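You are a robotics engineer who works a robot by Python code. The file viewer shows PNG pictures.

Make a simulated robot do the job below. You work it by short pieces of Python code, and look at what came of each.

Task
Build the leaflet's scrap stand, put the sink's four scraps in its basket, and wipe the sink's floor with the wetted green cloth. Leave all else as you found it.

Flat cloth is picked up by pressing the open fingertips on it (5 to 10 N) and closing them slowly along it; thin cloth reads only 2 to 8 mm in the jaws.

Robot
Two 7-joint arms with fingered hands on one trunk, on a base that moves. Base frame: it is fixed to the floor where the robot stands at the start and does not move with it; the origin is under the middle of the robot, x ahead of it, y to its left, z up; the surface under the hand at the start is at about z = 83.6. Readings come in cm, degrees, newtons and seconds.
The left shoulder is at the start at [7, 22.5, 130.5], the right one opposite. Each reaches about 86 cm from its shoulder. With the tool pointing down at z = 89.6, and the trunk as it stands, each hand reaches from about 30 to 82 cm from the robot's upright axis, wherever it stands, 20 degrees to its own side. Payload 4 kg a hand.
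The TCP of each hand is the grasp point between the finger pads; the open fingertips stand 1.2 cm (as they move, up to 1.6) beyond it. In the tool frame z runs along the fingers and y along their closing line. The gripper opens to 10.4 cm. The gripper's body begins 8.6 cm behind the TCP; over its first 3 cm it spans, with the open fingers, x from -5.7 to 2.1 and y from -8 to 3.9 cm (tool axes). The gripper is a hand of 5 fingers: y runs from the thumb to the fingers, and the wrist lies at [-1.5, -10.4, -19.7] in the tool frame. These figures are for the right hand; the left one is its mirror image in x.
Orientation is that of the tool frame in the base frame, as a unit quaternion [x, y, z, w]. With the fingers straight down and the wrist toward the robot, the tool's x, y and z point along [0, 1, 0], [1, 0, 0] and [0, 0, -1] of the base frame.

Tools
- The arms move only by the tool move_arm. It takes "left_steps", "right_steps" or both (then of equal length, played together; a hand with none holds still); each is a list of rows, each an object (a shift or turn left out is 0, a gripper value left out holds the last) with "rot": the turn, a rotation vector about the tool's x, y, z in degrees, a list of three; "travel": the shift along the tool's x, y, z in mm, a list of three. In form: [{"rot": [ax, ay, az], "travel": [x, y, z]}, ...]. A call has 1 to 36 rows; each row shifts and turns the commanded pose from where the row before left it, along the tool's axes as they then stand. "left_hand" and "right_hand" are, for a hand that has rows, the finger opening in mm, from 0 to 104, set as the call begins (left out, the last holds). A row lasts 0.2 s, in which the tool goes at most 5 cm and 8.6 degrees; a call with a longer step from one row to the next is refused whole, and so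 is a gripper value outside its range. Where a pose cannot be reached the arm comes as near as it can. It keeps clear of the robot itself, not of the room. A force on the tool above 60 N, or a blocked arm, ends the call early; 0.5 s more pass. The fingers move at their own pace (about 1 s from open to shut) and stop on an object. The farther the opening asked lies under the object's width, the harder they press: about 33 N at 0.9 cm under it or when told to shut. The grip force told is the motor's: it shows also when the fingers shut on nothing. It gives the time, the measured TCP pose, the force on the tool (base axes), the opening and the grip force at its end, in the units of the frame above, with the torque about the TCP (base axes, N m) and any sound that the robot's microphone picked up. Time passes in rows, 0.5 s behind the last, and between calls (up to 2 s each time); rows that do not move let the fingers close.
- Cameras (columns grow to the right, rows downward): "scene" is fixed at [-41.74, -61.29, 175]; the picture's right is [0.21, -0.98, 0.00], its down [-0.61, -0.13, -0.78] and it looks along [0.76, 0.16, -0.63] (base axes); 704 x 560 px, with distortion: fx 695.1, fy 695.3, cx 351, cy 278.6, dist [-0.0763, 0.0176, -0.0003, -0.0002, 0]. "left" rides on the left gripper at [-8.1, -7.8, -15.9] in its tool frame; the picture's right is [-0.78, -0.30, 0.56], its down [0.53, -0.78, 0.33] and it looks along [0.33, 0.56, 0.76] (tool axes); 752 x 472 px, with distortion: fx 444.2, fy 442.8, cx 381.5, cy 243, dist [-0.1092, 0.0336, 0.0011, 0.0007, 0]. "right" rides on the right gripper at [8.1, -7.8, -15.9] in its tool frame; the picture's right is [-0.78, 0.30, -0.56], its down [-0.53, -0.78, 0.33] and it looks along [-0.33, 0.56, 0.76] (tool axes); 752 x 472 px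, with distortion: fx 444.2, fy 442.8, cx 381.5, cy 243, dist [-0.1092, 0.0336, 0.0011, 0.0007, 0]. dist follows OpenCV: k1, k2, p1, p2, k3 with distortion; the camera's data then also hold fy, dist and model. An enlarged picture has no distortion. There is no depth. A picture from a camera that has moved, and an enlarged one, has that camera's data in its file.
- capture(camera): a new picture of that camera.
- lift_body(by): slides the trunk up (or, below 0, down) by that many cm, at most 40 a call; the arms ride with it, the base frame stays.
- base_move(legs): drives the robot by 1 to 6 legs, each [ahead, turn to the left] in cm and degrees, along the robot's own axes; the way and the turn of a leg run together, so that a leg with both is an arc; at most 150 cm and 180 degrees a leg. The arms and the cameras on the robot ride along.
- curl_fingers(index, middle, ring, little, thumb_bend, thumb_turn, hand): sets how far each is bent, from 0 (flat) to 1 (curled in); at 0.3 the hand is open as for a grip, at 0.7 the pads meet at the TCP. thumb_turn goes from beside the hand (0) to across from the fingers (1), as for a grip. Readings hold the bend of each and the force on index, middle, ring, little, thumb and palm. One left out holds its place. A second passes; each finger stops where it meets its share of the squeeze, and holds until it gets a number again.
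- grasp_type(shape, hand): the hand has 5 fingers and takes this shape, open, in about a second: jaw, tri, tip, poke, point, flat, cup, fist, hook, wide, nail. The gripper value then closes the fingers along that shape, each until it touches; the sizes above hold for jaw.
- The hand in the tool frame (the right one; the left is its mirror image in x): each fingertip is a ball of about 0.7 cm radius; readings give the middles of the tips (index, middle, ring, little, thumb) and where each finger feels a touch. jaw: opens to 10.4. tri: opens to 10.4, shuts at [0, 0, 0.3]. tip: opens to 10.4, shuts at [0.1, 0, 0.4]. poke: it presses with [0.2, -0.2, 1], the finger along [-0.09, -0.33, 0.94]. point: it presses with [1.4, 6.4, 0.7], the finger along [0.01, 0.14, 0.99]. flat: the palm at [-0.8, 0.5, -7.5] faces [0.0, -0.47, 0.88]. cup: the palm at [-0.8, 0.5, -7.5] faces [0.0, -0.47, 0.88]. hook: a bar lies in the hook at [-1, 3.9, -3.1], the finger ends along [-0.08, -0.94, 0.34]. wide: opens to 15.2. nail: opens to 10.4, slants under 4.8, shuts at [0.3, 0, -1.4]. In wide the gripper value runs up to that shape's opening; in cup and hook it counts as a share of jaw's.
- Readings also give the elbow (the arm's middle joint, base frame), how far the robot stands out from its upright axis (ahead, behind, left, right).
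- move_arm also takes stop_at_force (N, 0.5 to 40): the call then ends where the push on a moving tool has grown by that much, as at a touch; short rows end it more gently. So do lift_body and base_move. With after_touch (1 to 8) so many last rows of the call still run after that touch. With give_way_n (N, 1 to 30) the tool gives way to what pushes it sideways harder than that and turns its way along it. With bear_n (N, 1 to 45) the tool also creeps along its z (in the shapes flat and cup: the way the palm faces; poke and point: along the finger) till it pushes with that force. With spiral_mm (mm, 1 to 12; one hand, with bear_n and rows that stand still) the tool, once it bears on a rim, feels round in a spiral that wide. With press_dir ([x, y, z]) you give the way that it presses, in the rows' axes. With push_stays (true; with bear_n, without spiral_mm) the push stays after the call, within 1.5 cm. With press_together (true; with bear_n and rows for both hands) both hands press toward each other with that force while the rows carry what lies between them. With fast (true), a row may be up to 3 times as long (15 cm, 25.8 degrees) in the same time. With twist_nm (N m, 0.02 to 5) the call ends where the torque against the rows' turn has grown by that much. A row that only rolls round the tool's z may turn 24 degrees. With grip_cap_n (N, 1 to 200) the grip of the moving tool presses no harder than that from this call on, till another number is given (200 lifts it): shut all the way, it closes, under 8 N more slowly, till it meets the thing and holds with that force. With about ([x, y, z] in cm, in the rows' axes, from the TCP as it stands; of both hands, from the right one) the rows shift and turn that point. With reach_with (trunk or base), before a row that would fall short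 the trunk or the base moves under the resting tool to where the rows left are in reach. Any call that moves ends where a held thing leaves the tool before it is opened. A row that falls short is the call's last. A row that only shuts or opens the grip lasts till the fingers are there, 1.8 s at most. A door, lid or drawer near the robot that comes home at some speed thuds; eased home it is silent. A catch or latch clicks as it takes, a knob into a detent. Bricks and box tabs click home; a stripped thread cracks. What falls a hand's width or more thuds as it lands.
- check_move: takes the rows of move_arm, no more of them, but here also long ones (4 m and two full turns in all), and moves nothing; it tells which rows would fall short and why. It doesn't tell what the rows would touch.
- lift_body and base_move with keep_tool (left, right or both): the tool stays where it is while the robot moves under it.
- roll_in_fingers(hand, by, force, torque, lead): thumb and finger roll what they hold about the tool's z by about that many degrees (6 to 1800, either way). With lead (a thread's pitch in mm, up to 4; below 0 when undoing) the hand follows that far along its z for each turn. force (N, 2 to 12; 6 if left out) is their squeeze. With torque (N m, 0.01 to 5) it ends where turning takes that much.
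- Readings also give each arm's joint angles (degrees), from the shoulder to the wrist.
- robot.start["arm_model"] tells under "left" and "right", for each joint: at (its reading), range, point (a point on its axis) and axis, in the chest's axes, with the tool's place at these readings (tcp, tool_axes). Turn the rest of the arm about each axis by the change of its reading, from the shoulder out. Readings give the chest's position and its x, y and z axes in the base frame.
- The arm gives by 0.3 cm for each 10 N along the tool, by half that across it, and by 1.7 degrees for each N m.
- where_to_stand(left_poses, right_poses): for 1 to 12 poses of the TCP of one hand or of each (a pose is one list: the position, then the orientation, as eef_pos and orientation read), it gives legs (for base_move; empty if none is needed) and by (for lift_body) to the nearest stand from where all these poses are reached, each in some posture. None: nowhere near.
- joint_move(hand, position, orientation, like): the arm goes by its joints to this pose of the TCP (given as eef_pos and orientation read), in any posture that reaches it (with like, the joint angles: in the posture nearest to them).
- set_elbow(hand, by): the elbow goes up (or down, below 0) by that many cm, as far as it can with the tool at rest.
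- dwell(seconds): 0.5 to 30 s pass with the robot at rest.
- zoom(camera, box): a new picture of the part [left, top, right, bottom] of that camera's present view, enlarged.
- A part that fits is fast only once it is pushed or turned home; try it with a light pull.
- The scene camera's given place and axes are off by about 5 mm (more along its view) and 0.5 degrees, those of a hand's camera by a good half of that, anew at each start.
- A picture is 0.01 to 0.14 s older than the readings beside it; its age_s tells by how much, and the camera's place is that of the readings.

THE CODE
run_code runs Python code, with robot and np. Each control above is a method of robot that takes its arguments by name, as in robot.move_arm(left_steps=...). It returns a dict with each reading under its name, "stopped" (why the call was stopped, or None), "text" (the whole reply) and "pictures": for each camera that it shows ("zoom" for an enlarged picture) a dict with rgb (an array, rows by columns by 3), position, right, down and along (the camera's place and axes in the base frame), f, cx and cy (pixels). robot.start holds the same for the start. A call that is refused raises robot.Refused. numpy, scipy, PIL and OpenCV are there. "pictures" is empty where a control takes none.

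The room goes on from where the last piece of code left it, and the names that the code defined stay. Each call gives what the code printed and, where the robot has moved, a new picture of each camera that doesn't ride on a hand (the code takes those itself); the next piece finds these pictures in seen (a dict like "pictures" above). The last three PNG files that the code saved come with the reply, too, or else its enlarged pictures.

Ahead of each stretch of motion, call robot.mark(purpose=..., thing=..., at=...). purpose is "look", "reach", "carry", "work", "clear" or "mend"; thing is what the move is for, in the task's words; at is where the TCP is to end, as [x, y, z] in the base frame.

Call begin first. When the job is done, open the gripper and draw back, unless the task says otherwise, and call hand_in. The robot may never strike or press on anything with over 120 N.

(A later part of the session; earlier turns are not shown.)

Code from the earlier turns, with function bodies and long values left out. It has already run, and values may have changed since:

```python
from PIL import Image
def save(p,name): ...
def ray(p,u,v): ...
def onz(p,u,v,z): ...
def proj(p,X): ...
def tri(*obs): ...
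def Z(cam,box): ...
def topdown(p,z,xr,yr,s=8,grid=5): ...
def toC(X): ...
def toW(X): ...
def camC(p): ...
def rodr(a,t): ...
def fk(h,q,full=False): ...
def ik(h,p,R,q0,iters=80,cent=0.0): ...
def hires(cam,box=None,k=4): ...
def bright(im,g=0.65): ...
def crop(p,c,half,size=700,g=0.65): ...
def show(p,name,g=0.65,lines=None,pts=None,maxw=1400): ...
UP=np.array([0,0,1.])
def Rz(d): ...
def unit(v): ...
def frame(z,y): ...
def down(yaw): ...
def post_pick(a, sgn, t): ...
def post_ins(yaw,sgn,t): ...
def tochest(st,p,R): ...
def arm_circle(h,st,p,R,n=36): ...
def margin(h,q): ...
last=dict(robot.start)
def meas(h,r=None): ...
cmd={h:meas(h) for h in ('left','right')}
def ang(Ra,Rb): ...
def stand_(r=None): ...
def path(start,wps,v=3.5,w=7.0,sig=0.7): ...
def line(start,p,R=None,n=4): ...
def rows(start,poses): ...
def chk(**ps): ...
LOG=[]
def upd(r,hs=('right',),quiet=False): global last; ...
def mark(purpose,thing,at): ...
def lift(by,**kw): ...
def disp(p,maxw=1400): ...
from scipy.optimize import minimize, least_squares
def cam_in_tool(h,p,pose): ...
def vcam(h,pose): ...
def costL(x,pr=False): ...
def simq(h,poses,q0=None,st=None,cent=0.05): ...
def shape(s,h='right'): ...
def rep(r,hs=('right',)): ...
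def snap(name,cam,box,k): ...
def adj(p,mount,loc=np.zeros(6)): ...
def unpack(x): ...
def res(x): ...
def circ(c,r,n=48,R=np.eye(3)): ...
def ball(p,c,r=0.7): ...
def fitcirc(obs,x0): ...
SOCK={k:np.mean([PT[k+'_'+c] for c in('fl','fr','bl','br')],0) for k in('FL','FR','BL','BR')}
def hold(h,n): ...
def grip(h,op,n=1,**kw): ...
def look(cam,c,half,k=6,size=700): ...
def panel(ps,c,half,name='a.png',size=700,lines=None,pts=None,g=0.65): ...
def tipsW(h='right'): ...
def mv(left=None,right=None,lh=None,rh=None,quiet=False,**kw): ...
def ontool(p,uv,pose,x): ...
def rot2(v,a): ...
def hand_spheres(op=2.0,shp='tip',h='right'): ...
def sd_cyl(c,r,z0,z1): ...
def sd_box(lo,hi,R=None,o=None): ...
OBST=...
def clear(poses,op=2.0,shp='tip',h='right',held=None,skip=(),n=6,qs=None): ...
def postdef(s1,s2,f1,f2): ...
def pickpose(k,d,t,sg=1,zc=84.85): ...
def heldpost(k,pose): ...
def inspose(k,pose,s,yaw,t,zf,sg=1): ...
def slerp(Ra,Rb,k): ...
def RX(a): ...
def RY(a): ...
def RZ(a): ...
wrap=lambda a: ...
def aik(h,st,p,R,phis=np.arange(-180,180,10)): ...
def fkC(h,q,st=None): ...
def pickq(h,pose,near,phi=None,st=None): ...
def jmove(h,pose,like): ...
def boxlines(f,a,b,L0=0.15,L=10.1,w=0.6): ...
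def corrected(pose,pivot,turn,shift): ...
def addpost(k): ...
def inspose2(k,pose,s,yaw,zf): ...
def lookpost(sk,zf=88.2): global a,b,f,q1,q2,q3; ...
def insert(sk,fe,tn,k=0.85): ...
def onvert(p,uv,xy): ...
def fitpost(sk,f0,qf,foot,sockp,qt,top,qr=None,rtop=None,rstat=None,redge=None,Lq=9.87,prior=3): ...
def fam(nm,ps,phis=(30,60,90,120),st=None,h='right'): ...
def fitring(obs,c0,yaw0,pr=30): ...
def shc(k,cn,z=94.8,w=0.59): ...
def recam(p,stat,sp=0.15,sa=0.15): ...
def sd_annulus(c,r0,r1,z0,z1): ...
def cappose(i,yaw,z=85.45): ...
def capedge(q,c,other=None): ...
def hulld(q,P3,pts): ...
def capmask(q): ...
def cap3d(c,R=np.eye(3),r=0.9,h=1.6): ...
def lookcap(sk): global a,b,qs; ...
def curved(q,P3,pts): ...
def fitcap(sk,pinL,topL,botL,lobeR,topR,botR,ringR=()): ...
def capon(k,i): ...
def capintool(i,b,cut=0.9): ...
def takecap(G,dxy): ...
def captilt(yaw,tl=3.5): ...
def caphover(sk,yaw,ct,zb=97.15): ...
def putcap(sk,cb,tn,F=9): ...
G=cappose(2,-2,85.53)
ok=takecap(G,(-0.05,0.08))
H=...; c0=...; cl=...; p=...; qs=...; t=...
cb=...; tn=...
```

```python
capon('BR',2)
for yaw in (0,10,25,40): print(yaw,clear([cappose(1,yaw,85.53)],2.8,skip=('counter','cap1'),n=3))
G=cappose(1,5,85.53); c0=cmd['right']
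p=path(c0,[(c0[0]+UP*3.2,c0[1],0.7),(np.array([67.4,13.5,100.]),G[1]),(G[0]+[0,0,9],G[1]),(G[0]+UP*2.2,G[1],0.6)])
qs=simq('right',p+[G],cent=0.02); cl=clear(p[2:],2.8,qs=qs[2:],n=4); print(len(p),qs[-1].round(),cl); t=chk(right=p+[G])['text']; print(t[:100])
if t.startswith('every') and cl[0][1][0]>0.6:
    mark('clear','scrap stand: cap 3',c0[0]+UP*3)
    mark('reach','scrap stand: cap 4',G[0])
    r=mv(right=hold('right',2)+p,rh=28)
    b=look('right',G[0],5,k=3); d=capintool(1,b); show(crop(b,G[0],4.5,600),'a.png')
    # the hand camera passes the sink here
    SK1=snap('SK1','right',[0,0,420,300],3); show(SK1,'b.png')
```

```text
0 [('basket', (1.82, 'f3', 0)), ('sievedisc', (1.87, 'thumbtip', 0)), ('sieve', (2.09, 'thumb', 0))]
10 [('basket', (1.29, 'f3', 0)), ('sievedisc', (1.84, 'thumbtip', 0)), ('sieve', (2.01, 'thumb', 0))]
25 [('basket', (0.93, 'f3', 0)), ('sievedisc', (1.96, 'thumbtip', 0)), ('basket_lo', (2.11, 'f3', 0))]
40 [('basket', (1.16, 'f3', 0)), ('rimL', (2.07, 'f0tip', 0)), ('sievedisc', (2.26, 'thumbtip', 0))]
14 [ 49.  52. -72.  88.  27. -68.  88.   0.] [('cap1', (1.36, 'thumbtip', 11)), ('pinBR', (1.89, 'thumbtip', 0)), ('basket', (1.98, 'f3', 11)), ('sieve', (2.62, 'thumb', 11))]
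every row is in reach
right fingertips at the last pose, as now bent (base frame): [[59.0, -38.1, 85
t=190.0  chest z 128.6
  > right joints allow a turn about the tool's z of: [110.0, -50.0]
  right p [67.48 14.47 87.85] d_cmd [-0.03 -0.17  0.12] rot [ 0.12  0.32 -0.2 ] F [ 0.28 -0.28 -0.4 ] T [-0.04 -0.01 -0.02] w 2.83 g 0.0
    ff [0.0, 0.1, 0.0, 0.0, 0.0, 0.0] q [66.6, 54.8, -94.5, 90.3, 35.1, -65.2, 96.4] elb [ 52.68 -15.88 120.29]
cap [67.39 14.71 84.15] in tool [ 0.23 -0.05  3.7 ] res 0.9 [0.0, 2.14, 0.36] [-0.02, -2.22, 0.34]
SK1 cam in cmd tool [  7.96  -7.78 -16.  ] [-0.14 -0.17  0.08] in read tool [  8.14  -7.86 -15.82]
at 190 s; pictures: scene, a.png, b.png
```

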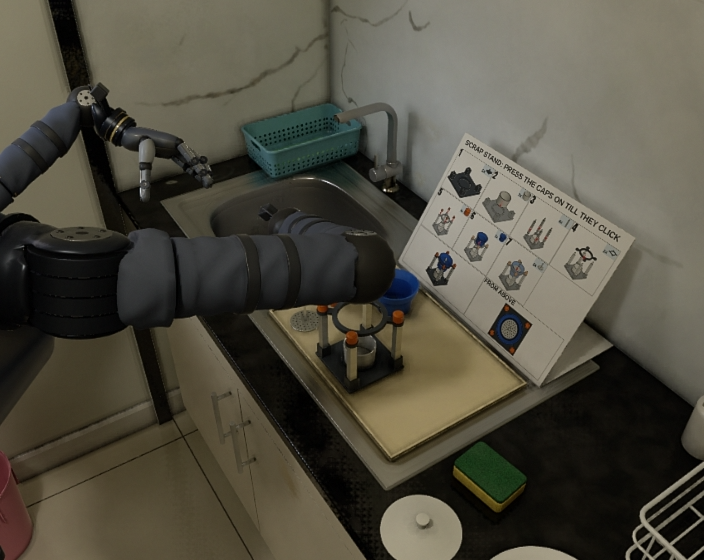

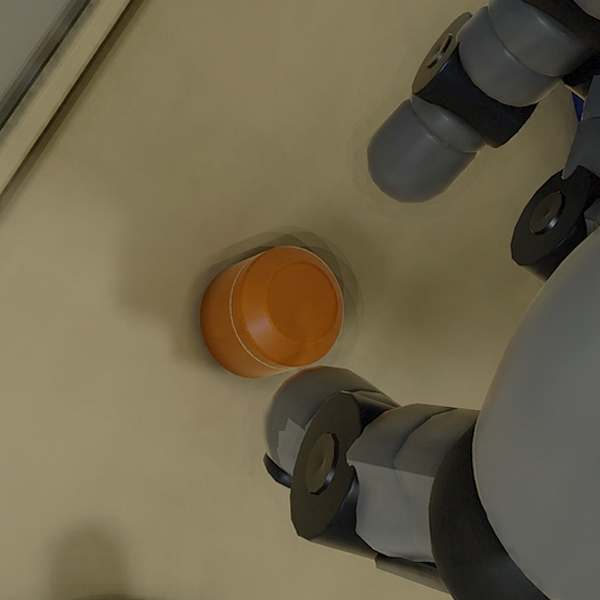

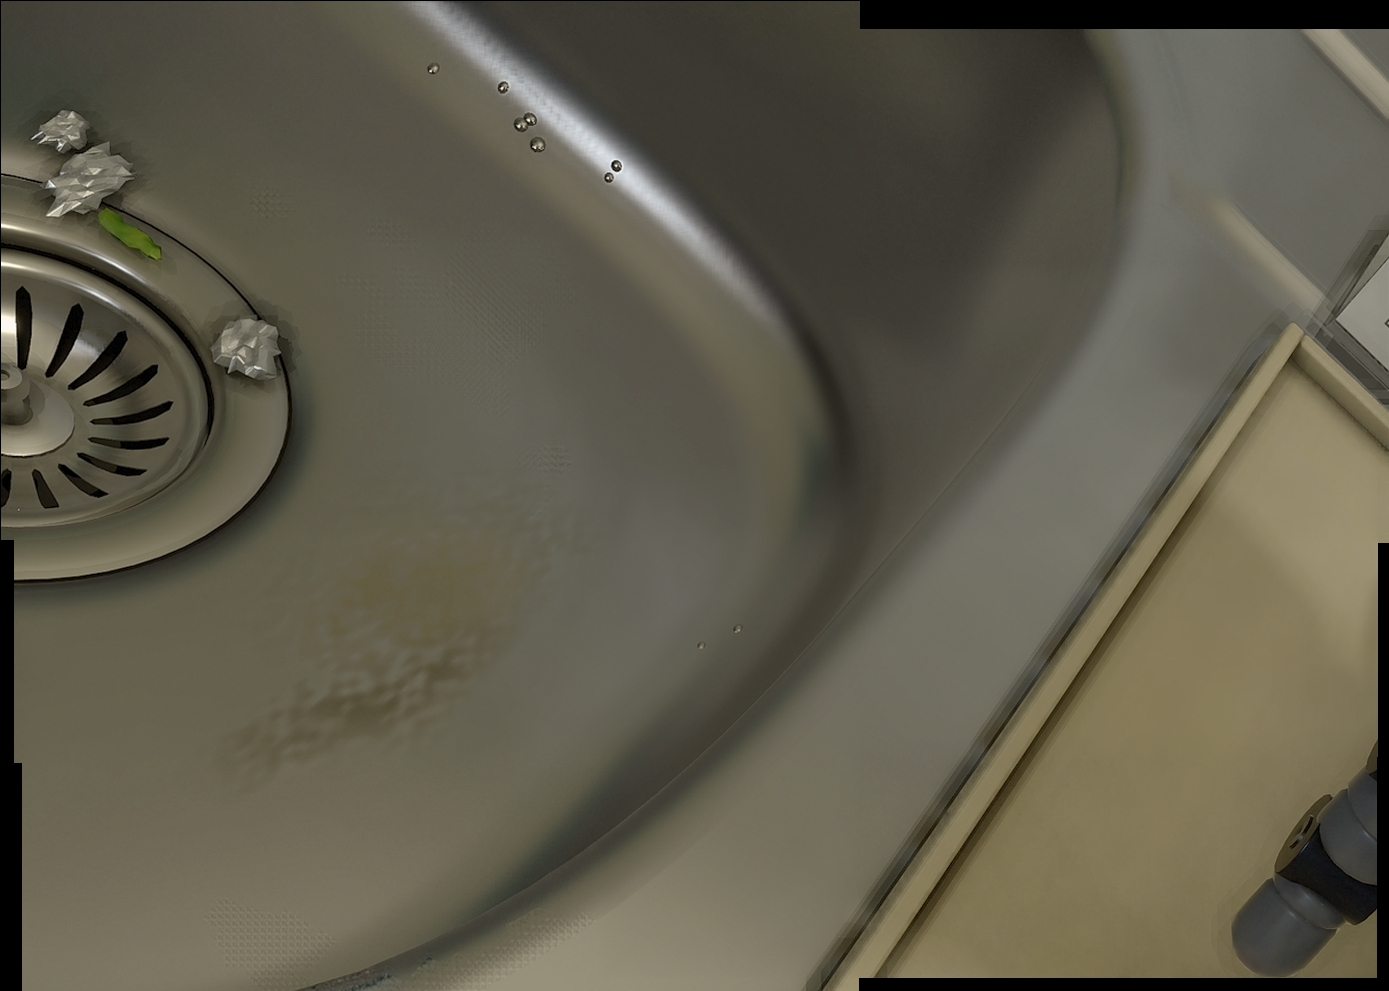

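```python
import inspect
print(meas('right'), cmd['right'], G)
print(last.get('time'), list(last.keys()))
```

```text
(array([67.48, 14.47, 87.85]), array([[-0.08,  1.  , -0.01],
       [ 1.  ,  0.08,  0.  ],
       [ 0.  , -0.01, -1.  ]])) (array([67.51, 14.64, 87.73]), array([[-0.09,  1.  , -0.  ],
       [ 1.  ,  0.09, -0.  ],
       [ 0.  ,  0.  , -1.  ]])) (array([67.51, 14.64, 85.53]), array([[-0.09,  1.  , -0.  ],
       [ 1.  ,  0.09, -0.  ],
       [ 0.  ,  0.  , -1.  ]]))
None ['stopped', 'text', 'time_s', 'left_eef_pos', 'left_orientation', 'left_ft_force', 'left_ft_torque', 'left_width', 'left_gripper_force', 'left_shape', 'left_bend', 'left_finger forces', 'left_fingertips', 'left_joint angles', 'left_elbow', 'right_eef_pos', 'right_orientation', 'right_ft_force', 'right_ft_torque', 'right_width', 'right_gripper_force', 'right_shape', 'right_bend', 'right_finger forces', 'right_fingertips', 'right_joint angles', 'right_elbow', "right joints allow a turn about the tool's z of", 'trunk travel left (down, up)', 'robot x, y, heading', 'stands out', 'chest position', 'chest axes', 'pictures']
at 190 s; pictures: none, as the robot has not moved
```

```python
mark('reach','scrap stand: cap 4',G[0])
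ok=takecap(G,(0.12,0.0)); print(ok)
ct=np.array([0.03,-0.12,1.42]); H=caphover('BL',5,ct,97.2); print(H, cmd['right'][0])
p=path(cmd['right'],[(cmd['right'][0]+UP*13.3,cmd['right'][1]),(H[0]+UP*1.4,H[1]),H])
print(len(p)); print(chk(right=p)['text']); print(clear(p,1.6,'tip','right'))
```

```text
t=191.5  chest z 128.6
  > right joints allow a turn about the tool's z of: [110.0, -50.0]
  right p [67.5  14.67 85.68] d_cmd [ 0.01 -0.09  0.15] rot [ 0.12  0.32 -0.2 ] F [-0.64 -0.21 -0.1 ] T [ 0.    0.   -0.02] w 2.83 g 0.1
    ff [0.0, 0.0, 0.0, 0.1, 0.0, 0.1] q [64.3, 53.0, -94.6, 87.6, 33.3, -63.4, 97.7] elb [ 52.12 -15.05 118.92]
t=193.2  chest z 128.6
  > left_mean force: [-0.09, -0.14, 0.09]
  > right_mean force: [0.05, -0.03, 0.25]
  > right_touch: [[0.01, 0.69, 0.25], -, -, -, [-0.09, -1.06, 0.19]]
  > right joints allow a turn about the tool's z of: [110.0, -50.0]
  right p [67.52 14.67 85.65] d_cmd [ 0.03 -0.09  0.12] rot [ 0.12  0.32 -0.2 ] F [0.21 1.2  0.1 ] T [ 0.01  0.   -0.02] w 1.51 g 7.4
    ff [5.8, 0.0, 0.1, 0.0, 5.7, 0.1] q [64.3, 53.0, -94.6, 87.6, 33.3, -63.3, 97.7] elb [ 52.03 -14.92 119.03]
[[0.02, 1.22, 0.45], [-0.82, -0.32, -5.53], [-2.41, -0.67, -6.25], [-3.56, -0.88, -6.78], [-0.01, -1.57, 0.32]]
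True
(array([67.75,  3.59, 98.61]), array([[-0.09,  0.99, -0.05],
       [ 1.  ,  0.09, -0.  ],
       [ 0.  , -0.05, -1.  ]])) [67.5  14.76 85.53]
10
every row is in reach
right fingertips at the last pose, as now bent (base frame): [[51.3, -46.1, 98.2], [49.8, -46.1, 104.2], [48.5, -47.0, 105.0], [47.7, -47.9, 105.5], [49.1, -44.3, 98.5]]
[('cap1', (-0.18, 'thumbtip', 0)), ('counter', (0.88, 'thumbtip', 0)), ('pinBL', (1.42, 'thumbtip', 9)), ('basket', (1.6, 'f3', 0)), ('lobeBL', (1.95, 'f0tip', 9)), ('ringtop', (2.15, 'thumbtip', 9))]
at 193 s; pictures: scene
```

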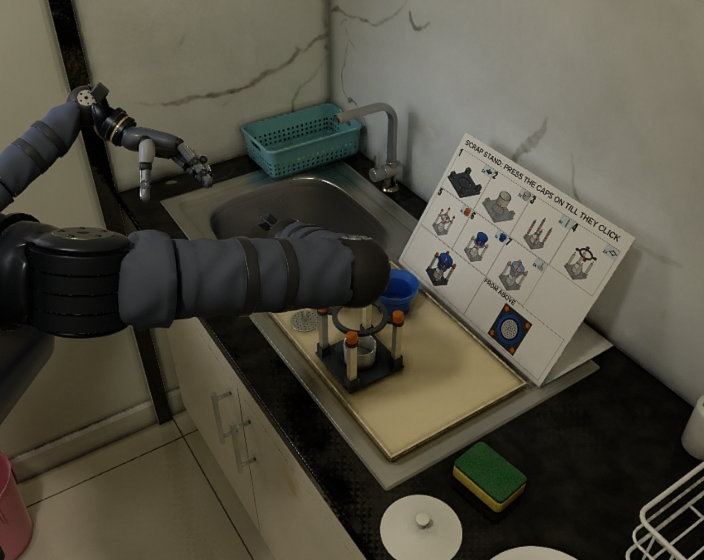

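```python
mark('carry','scrap stand: cap 4',H[0])
r=mv(right=p)
lookcap('BL')
```

```text
t=195.7  chest z 128.6
  > right_touch: [[-0.01, 0.77, 0.26], -, -, -, [-0.13, -1.01, 0.14]]
  > right joints allow a turn about the tool's z of: [120.0, -210.0]
  right p [67.76  3.34 98.61] d_cmd [ 0.01 -0.25 -0.  ] rot [-0.05  0.17  0.06] F [-0.    0.57 -0.4 ] T [ 0.01 -0.04 -0.03] w 1.51 g 6.8
    ff [5.7, 0.0, 0.1, 0.0, 5.5, 0.0] q [73.0, 78.3, -88.2, 108.3, 47.6, -68.6, 81.2] elb [ 49.29 -27.65 125.86]
at 196 s; pictures: scene, a.png
```

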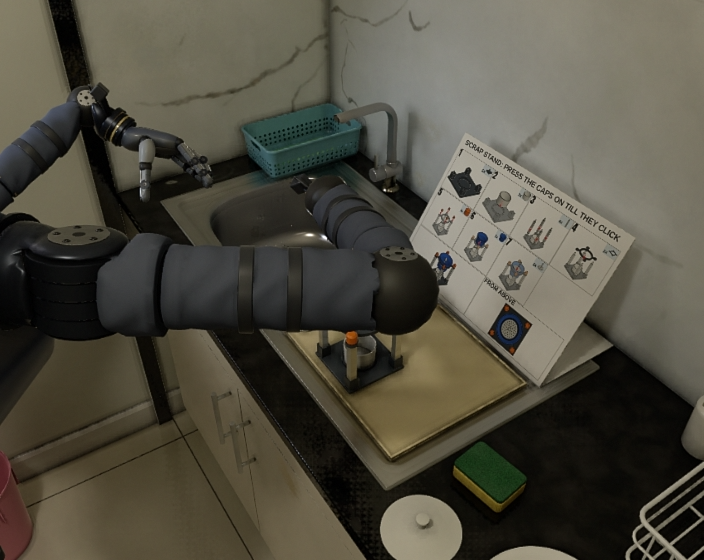

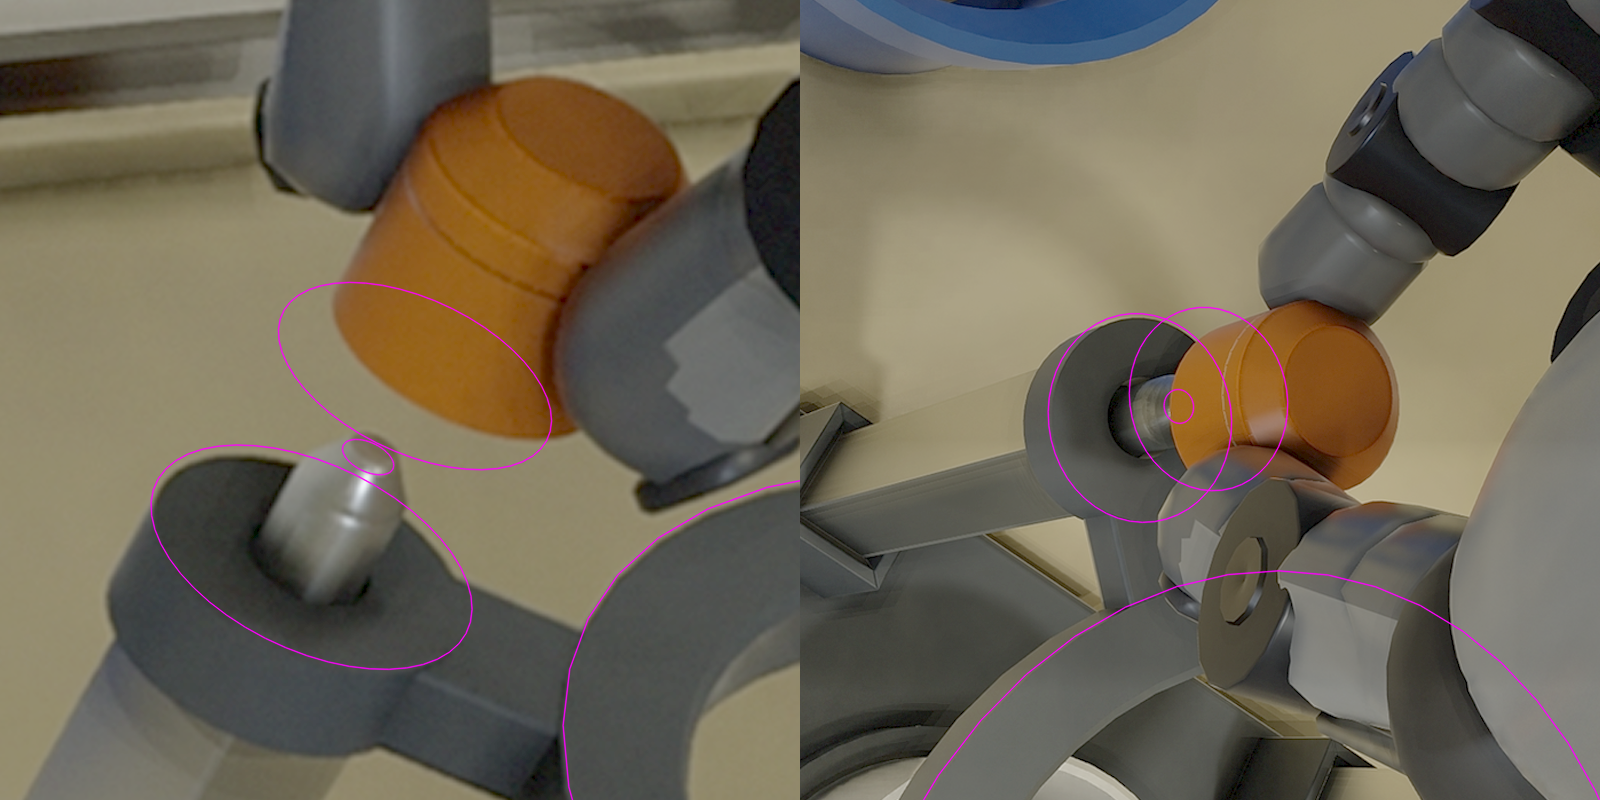

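```python
cb,tn=fitcap('BL',(370,457),(585,139),[(333,300),(343,340),(375,378),(425,412),(480,433),(540,438)],[(248,405),(262,360),(300,326),(340,318),(380,328),(256,465),(285,505),(320,521)],(539,377),[(371,410),(375,375),(386,350),(375,440),(385,465)],[(100,790),(195,680),(280,624),(345,597)])
```

```text
cap foot - pin [ 0.1  -0.45  0.66] +- [0.03 0.03 0.04] tilt [1.33 3.47] +- [1.48 1.49] cam [-0.02 -0.03  0.06  0.  ] rms 1.09
at 196 s; pictures: none, as the robot has not moved
```

```python
mark('work','scrap stand: cap 4',cmd['right'][0]+np.array([-0.1,0.45,-1.6]))
q=putcap('BL',cb,tn)
```

```text
t=198.0  chest z 128.6
  > right_touch: [[0.02, 0.67, 0.29], -, -, -, [0.04, -0.97, 0.17]]
  > right joints allow a turn about the tool's z of: [110.0, -220.0]
  right p [67.45  3.98 97.08] d_cmd [-0.11 -0.09  0.31] rot [0.26 0.21 0.19] F [-0.71  0.42  2.  ] T [-0.01 -0.02  0.05] w 1.41 g 6.9
    ff [6.2, 0.0, 0.1, 0.1, 6.1, 0.0] q [70.7, 76.4, -89.3, 109.1, 41.1, -69.2, 86.0] elb [ 49.96 -26.77 125.53]
cap foot z by the hand 95.50687486068952 [[0.02, 1.22, 0.45], [-0.77, -0.15, -5.79], [-2.54, -0.42, -6.55], [-3.69, -0.5, -7.08], [0.12, -1.49, 0.14]]
at 198 s; pictures: scene, a.png
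```

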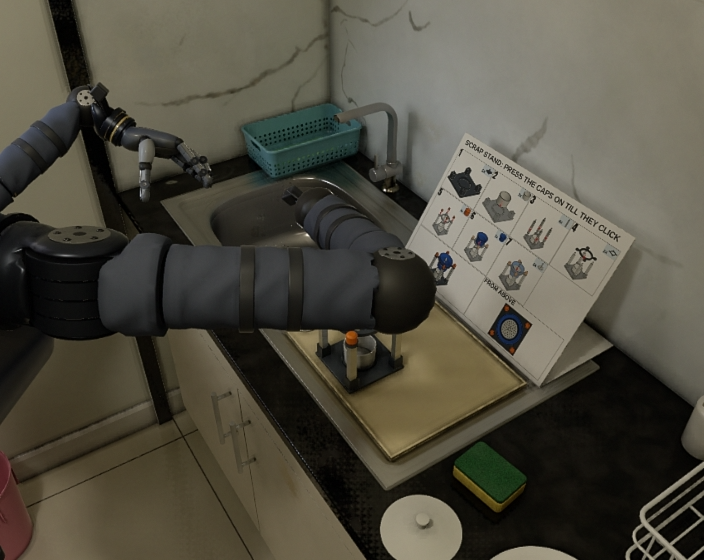

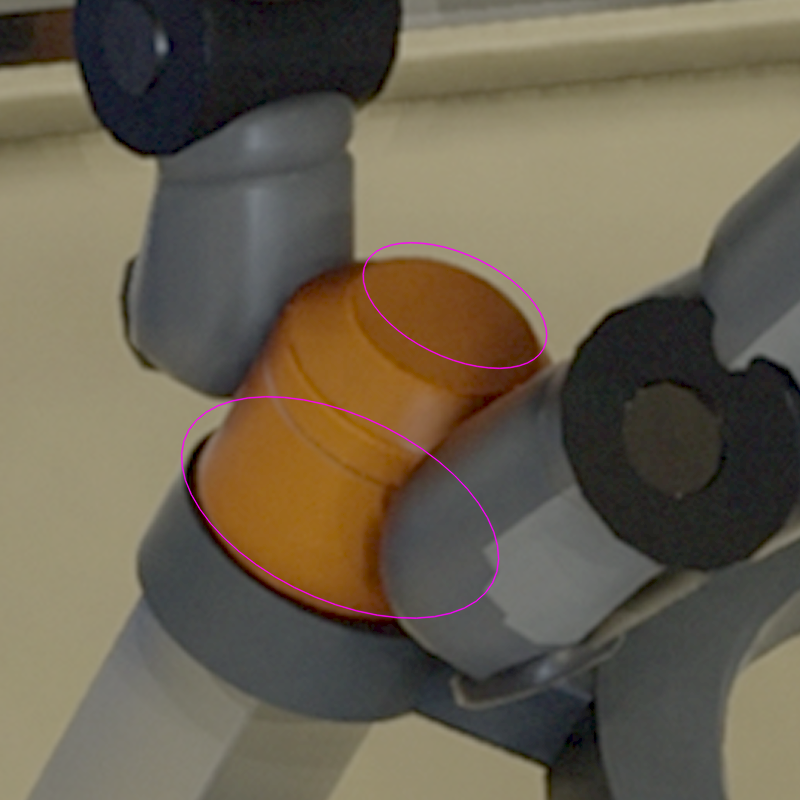

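```python
for c,l in LOG:
    if 'heard' in l['text'] or (l['time_s']>150):
        ex=[s for s in l['text'].split('\n') if 'heard' in s]
        print(l['time_s'],c['right'][0],toC(np.array(l['right_eef_pos'])),l['right_ft_force'],l['right_width'],l['right_fingertips'][0],l['right_fingertips'][4],ex,(l['stopped'] or '')[:60])
qs2=[]
for sk in ['FL','BL','FR','BR']:
    c=SOCK[sk]*[1,1,0]+UP*96.2; a=look('left',c,3.0); q=crop(a,c,2.0,480); qs2.append(show(q,None,g=0.5,lines=[circ([*SOCK[sk][:2],95.55],1.06),circ([*SOCK[sk][:2],97.15],0.6)]))
Image.fromarray(np.hstack(qs2)).save('a.png')
```

```text
150.8 [ 63.28 -11.37  87.65] [ 63.29 -11.43  87.6 ] [0.0, -0.2, -0.6] 2.6 [-0.01, 1.89, 0.43] [-0.01, -1.96, 0.3] [] 
152.1 [ 63.28 -11.37  85.53] [ 63.22 -11.35  85.51] [0.2, 0.5, 0.2] 2.98 [0.04, 2.1, 0.43] [0.04, -2.15, 0.31] [] 
154.0 [ 63.28 -11.37  85.53] [ 63.24 -11.35  85.49] [-0.3, -0.2, 0.6] 1.58 [0.08, 1.15, 0.38] [-0.03, -1.55, 0.17] [] 
156.5 [58.32 -5.47 98.52] [58.23 -5.66 98.5 ] [0.1, 0.5, -0.7] 1.58 [0.08, 1.15, 0.38] [0.04, -1.48, 0.31] [] 
158.6 [58.44 -5.31 96.63] [58.51 -5.2  96.81] [-1.6, -0.7, 5.5] 1.62 [0.13, 1.24, 0.28] [0.05, -1.59, 0.22] ['heard: snap'] 
164.2 [74.65 -0.49 87.73] [74.57 -0.37 87.7 ] [0.0, 0.9, 0.0] 2.89 [0.01, 2.13, 0.37] [0.0, -2.2, 0.25] [] 
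165.7 [74.76 -0.61 85.53] [74.63 -0.58 85.56] [0.5, 0.1, -0.2] 2.89 [0.01, 2.13, 0.37] [0.0, -2.2, 0.25] [] 
167.2 [74.76 -0.61 85.53] [74.63 -0.61 85.59] [1.3, -0.3, -0.5] 1.58 [0.08, 1.24, 0.44] [0.06, -1.6, 0.19] [] 
170.5 [58.47  3.69 98.52] [58.33  3.77 98.36] [0.0, 0.0, 0.3] 1.45 [0.08, 1.24, 0.44] [0.1, -1.61, 0.22] [] 
173.0 [58.71  3.44 96.88] [58.71  3.59 97.09] [-0.1, -0.1, 3.2] 1.49 [0.08, 1.24, 0.44] [0.1, -1.61, 0.22] ['heard: snap'] 
177.5 [78.15  0.85 87.73] [78.07  1.11 87.73] [0.6, -0.6, -0.1] 2.85 [0.01, 2.06, 0.35] [-0.06, -2.15, 0.37] [] 
179.0 [78.23  0.8  85.53] [78.28  0.7  85.43] [0.3, -0.6, 0.1] 2.85 [0.01, 2.06, 0.35] [-0.06, -2.15, 0.37] [] 
180.5 [78.23  0.8  85.53] [78.31  0.68 85.48] [0.4, -0.1, 0.4] 1.45 [0.11, 1.17, 0.38] [0.03, -1.57, 0.32] [] 
183.2 [67.65 -5.63 98.61] [67.54 -5.67 98.66] [0.1, 0.4, 0.2] 1.45 [0.11, 1.17, 0.38] [0.03, -1.57, 0.32] [] 
185.6 [67.76 -5.72 96.65] [67.68 -5.61 96.77] [0.2, 0.2, 2.8] 1.45 [0.11, 1.17, 0.38] [0.03, -1.57, 0.32] ['heard: snap'] 
190.0 [67.51 14.64 87.73] [67.48 14.47 87.85] [0.0, -0.4, -0.4] 2.83 [0.0, 2.14, 0.36] [-0.02, -2.22, 0.34] [] 
191.5 [67.5  14.76 85.53] [67.5  14.67 85.68] [-0.6, 0.3, -0.1] 2.83 [0.0, 2.14, 0.36] [-0.02, -2.22, 0.34] [] 
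193.2 [67.5  14.76 85.53] [67.52 14.67 85.65] [1.0, 0.7, 0.1] 1.51 [0.02, 1.22, 0.45] [-0.01, -1.57, 0.32] [] 
195.7 [67.75  3.59 98.61] [67.76  3.34 98.61] [0.4, 0.4, -0.4] 1.51 [0.02, 1.22, 0.45] [-0.01, -1.57, 0.32] [] 
198.0 [67.56  4.07 96.77] [67.45  3.98 97.08] [-0.2, 0.8, 2.0] 1.41 [0.02, 1.22, 0.45] [0.12, -1.49, 0.14] []
at 198 s; pictures: a.png
```

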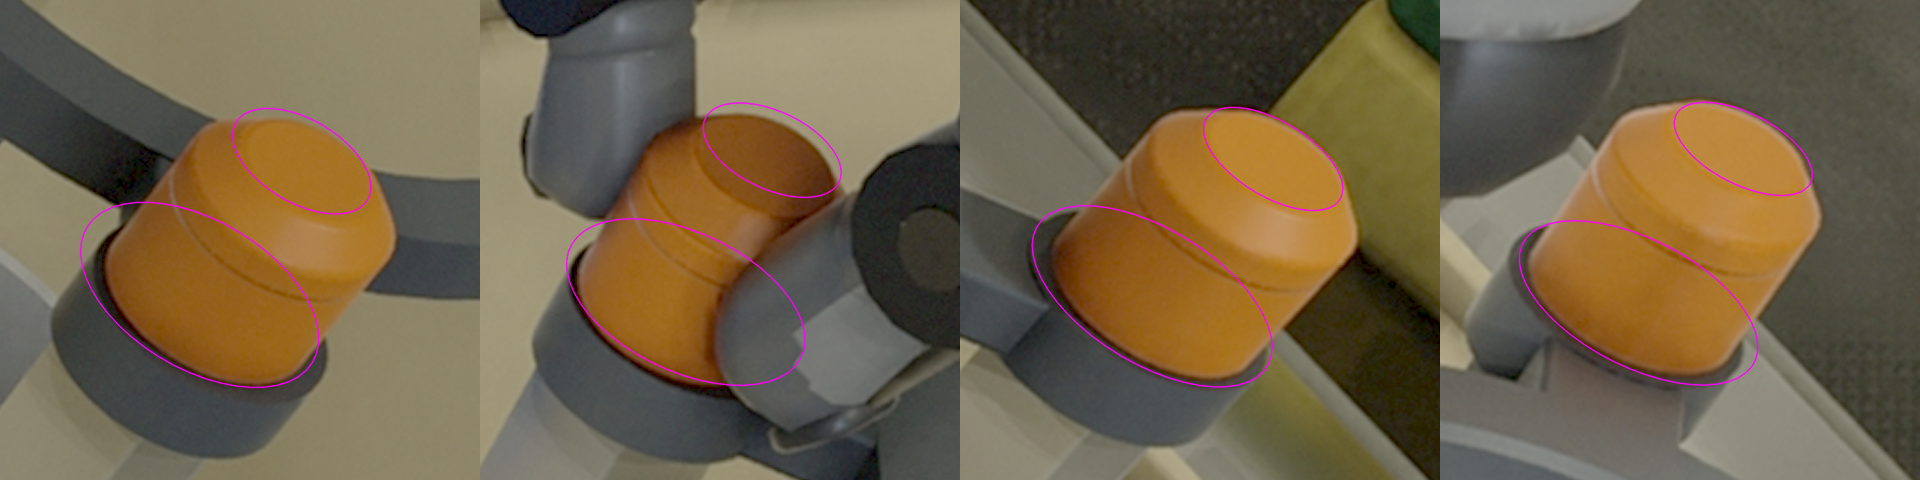

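```python
r=mv(right=line(cmd['right'],cmd['right'][0]-UP*0.3,n=2),stop_at_force=9); print(r['right_fingertips'], 'heard' in r['text'])
```

```text
t=198.8  chest z 128.7
  > right_touch: [[-0.07, 0.68, 0.31], -, -, -, [-0.03, -1.08, 0.25]]
  > right joints allow a turn about the tool's z of: [110.0, -220.0]
  > heard: snap
  right p [67.48  4.04 96.82] d_cmd [-0.08 -0.04  0.35] rot [0.16 0.24 0.09] F [ 0.78 -0.35  5.9 ] T [-0.01 -0.04  0.  ] w 1.43 g 6.8
    ff [6.4, 0.1, 0.0, 0.0, 6.1, 0.0] q [70.4, 76.2, -89.3, 108.7, 40.9, -68.9, 86.1] elb [ 49.72 -26.64 125.28]
[[0.02, 1.22, 0.45], [-0.77, -0.15, -5.79], [-2.54, -0.42, -6.55], [-3.69, -0.5, -7.08], [0.05, -1.41, 0.24]] True
at 199 s; pictures: scene
```

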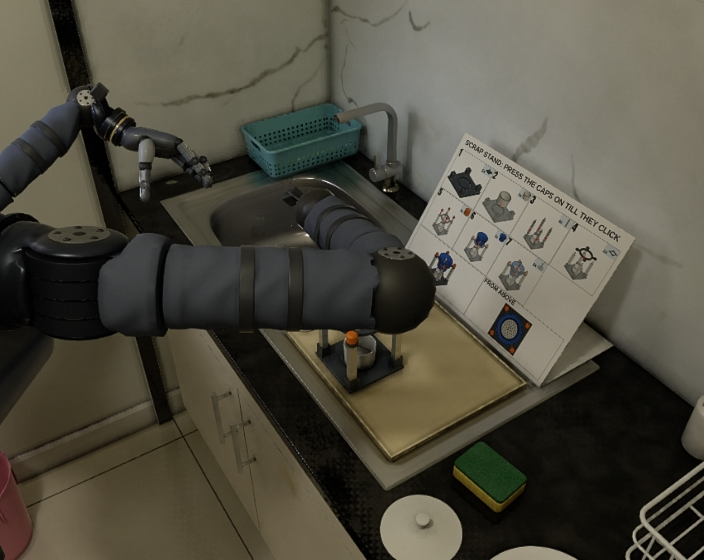

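```python
capon('BL',1)
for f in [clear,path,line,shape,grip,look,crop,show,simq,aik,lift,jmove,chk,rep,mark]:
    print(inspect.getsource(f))
print(OBST.keys())
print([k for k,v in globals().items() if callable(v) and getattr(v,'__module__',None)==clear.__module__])
c=np.array([76.96,7.98,88.0]); a=look('left',c,7); b=look('right',c,8)
L=[circ([76.96,7.98,89.7],4.67),circ([76.96,7.98,88.5],4.67),circ([76.96,7.98,84.15],3.1)]
Image.fromarray(np.hstack([show(crop(a,c,7,800),None,lines=L),show(crop(b,c,8,800),None,lines=L)])).save('a.png')
```

```text
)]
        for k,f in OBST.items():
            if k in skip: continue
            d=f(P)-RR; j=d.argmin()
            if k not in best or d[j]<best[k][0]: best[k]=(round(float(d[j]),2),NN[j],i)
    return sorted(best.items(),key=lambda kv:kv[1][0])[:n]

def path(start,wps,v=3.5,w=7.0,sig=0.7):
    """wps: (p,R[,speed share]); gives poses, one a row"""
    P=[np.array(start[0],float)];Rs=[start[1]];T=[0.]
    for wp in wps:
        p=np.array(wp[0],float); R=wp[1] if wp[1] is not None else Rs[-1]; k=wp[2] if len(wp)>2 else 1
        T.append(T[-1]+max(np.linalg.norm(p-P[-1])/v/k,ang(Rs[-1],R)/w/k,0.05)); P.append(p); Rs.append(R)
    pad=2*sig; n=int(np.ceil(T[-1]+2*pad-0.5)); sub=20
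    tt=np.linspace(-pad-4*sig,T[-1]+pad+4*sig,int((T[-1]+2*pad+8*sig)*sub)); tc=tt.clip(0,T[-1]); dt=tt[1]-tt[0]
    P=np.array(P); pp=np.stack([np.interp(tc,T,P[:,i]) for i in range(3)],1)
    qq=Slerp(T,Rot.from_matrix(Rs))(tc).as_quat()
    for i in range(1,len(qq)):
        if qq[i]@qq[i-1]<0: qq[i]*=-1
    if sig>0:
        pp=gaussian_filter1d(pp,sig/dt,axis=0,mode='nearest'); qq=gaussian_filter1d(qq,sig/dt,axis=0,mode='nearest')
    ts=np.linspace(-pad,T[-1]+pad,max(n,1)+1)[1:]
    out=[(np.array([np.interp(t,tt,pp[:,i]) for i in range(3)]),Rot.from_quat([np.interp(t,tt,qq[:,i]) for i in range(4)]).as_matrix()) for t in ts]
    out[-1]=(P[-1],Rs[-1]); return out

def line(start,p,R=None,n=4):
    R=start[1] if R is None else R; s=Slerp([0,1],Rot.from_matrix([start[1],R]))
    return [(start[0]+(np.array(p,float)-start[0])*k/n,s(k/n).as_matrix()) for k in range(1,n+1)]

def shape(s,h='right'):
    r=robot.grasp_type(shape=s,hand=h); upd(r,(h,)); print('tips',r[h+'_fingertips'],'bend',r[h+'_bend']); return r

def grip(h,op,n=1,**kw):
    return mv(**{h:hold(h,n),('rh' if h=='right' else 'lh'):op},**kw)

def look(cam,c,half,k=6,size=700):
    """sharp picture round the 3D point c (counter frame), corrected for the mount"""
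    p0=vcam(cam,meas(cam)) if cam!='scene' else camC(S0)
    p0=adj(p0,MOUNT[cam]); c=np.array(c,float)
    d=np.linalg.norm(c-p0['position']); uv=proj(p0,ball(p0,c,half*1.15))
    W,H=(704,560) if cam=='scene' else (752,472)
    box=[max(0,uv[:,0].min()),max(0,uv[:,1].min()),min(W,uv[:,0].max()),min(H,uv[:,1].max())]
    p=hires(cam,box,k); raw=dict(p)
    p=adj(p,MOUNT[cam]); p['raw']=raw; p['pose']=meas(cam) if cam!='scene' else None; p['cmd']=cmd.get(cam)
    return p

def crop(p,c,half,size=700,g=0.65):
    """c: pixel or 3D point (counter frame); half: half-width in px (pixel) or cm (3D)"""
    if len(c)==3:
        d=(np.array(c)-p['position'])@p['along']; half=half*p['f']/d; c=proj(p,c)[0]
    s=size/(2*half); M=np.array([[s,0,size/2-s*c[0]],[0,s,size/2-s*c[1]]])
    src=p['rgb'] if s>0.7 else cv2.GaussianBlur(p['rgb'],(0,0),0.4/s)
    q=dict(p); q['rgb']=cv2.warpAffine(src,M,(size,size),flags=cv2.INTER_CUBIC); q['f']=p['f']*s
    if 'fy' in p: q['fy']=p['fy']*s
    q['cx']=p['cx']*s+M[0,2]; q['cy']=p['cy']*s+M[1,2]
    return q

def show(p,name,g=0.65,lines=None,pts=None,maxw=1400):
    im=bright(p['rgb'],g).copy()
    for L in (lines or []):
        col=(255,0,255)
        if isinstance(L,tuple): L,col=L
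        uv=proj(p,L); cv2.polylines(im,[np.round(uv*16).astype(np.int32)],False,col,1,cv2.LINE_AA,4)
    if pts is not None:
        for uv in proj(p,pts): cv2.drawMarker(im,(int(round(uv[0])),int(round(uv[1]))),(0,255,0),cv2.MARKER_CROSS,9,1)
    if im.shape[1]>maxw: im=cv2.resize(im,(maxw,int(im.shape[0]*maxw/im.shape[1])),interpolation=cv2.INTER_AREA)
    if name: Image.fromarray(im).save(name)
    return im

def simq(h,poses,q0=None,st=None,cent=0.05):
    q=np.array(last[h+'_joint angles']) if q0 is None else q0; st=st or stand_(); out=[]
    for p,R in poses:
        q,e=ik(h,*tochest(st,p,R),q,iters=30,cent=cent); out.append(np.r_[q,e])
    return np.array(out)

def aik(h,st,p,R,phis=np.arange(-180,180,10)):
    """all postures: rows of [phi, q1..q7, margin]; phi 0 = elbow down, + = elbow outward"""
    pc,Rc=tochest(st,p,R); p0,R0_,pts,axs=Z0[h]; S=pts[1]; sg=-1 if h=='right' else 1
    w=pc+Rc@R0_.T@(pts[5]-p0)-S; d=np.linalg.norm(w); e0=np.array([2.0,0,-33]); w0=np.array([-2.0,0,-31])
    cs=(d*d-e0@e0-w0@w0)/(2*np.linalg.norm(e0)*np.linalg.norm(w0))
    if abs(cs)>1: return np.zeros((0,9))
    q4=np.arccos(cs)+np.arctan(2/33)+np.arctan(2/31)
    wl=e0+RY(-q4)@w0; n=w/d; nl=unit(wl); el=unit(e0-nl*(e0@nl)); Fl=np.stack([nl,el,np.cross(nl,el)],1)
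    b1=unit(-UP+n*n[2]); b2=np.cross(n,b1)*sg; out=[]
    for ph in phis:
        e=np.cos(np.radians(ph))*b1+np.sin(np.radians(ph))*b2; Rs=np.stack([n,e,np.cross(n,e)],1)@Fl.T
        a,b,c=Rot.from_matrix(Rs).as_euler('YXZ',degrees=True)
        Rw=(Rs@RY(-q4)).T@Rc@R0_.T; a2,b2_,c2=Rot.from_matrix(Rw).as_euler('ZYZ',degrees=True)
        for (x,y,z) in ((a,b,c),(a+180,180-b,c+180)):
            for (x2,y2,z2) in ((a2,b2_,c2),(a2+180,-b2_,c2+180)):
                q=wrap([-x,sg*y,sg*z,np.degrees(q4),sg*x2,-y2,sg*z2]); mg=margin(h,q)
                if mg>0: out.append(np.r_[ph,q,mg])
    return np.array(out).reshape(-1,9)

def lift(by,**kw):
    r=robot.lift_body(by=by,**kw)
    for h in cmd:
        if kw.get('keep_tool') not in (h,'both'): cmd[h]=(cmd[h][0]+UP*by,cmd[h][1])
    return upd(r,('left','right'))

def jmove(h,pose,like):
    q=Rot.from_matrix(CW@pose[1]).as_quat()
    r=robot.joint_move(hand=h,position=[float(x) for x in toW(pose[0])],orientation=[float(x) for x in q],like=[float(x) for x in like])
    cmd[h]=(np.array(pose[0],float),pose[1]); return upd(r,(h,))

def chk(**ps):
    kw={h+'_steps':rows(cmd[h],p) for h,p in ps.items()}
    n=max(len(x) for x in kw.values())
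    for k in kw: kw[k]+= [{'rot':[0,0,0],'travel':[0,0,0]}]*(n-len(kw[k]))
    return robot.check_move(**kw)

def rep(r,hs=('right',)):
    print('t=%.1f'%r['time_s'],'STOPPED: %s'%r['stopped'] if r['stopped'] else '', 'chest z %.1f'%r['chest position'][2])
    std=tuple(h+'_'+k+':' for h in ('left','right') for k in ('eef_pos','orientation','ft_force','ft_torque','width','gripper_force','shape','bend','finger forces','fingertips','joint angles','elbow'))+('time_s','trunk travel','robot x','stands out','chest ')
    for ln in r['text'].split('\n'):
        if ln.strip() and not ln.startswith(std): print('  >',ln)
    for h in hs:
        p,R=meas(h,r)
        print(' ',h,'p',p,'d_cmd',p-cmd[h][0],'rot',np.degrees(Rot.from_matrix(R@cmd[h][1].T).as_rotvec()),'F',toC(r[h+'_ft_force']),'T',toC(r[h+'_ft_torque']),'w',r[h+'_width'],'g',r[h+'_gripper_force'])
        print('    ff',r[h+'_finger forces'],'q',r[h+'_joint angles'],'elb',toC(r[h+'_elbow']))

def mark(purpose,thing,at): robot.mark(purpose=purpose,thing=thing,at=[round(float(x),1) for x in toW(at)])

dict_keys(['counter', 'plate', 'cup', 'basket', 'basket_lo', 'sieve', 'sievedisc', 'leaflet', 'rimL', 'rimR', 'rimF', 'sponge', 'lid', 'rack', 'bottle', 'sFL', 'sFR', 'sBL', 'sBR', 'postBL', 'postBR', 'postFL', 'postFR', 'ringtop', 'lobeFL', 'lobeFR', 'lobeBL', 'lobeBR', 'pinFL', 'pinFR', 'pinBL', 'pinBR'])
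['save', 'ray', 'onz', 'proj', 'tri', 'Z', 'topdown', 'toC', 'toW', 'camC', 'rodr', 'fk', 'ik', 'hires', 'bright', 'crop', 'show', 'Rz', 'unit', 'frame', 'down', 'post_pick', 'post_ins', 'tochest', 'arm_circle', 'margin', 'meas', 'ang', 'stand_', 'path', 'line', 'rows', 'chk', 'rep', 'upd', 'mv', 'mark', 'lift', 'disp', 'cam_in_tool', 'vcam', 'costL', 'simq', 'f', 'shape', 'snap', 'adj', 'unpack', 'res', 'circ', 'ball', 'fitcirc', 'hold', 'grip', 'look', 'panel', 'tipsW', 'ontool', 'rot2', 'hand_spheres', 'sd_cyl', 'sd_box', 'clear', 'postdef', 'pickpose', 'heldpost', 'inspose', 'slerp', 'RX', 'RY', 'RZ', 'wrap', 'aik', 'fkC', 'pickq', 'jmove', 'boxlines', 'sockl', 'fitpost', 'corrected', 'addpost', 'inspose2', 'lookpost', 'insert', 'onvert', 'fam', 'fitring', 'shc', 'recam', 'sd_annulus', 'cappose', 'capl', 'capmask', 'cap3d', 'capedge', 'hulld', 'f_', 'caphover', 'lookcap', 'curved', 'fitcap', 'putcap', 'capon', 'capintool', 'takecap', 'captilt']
at 199 s; pictures: a.png
```

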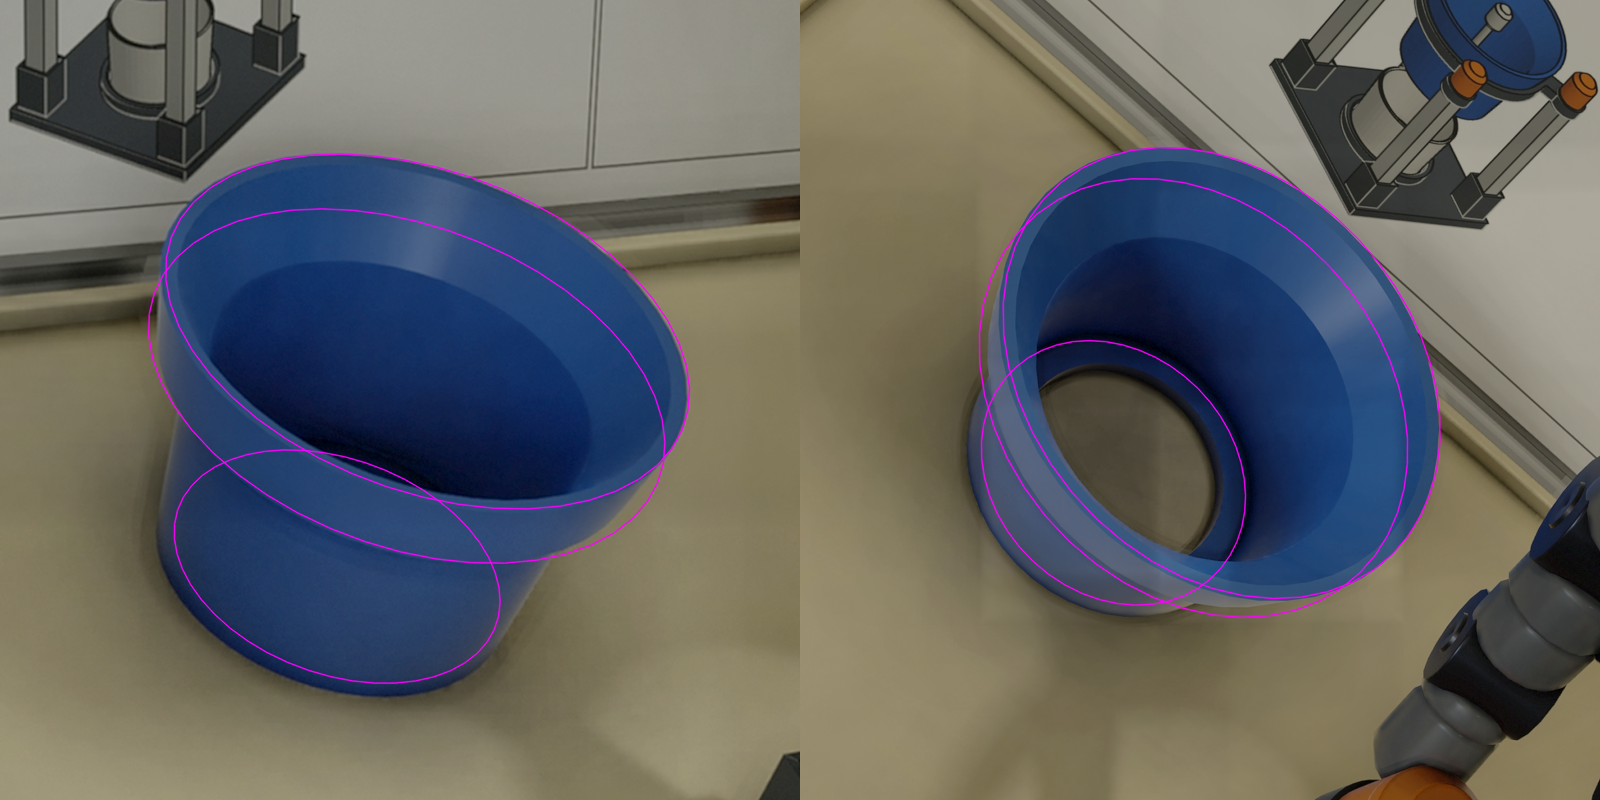

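```python
qa=crop(a,c,7,800); qb=crop(b,c,8,800)
def fc(pa,pb,x0,fixz=None):
    def r(x):
        C=circ([x[0],x[1],x[2] if fixz is None else fixz],x[3],180)
        return np.r_[curved(qa,C,pa) if len(pa) else [],curved(qb,C,pb) if len(pb) else []]
    s=least_squares(r,x0); print(s.x,'rms %.1f'%np.sqrt(np.mean(s.fun**2))); return s.x
fc([(212,355),(240,295),(340,261),(450,285),(550,355),(590,430),(575,480)],[(238,335),(280,270),(360,237),(450,262),(520,330),(553,440),(520,525),(460,557)],[77,8,88,3.5])
fc([(157,545),(170,600),(230,655),(300,685),(390,697),(460,684)],[(168,460),(185,520),(240,580),(330,615)],[77,8,84.1,3.5])
fc([(162,260),(200,190),(340,154),(500,188),(630,275),(688,390),(660,460),(520,500),(400,484),(250,408)],[(200,300),(240,205),(360,148),(500,190),(600,290),(640,430),(600,545),(480,599),(330,550)],[77,8,89.7,4.7])
Image.fromarray(np.hstack([show(crop(a,np.array([76.96,12,88.3]),3.5,900),None,g=0.5),show(crop(a,np.array([74.5,5,88.3]),3.5,900),None,g=0.5)])).save('a.png')
```

```text
[77.03  7.97 88.19  3.45] rms 2.0
[77.09  7.98 83.82  3.33] rms 2.3
[76.96  8.   89.75  4.66] rms 2.8
at 199 s; pictures: a.png
```

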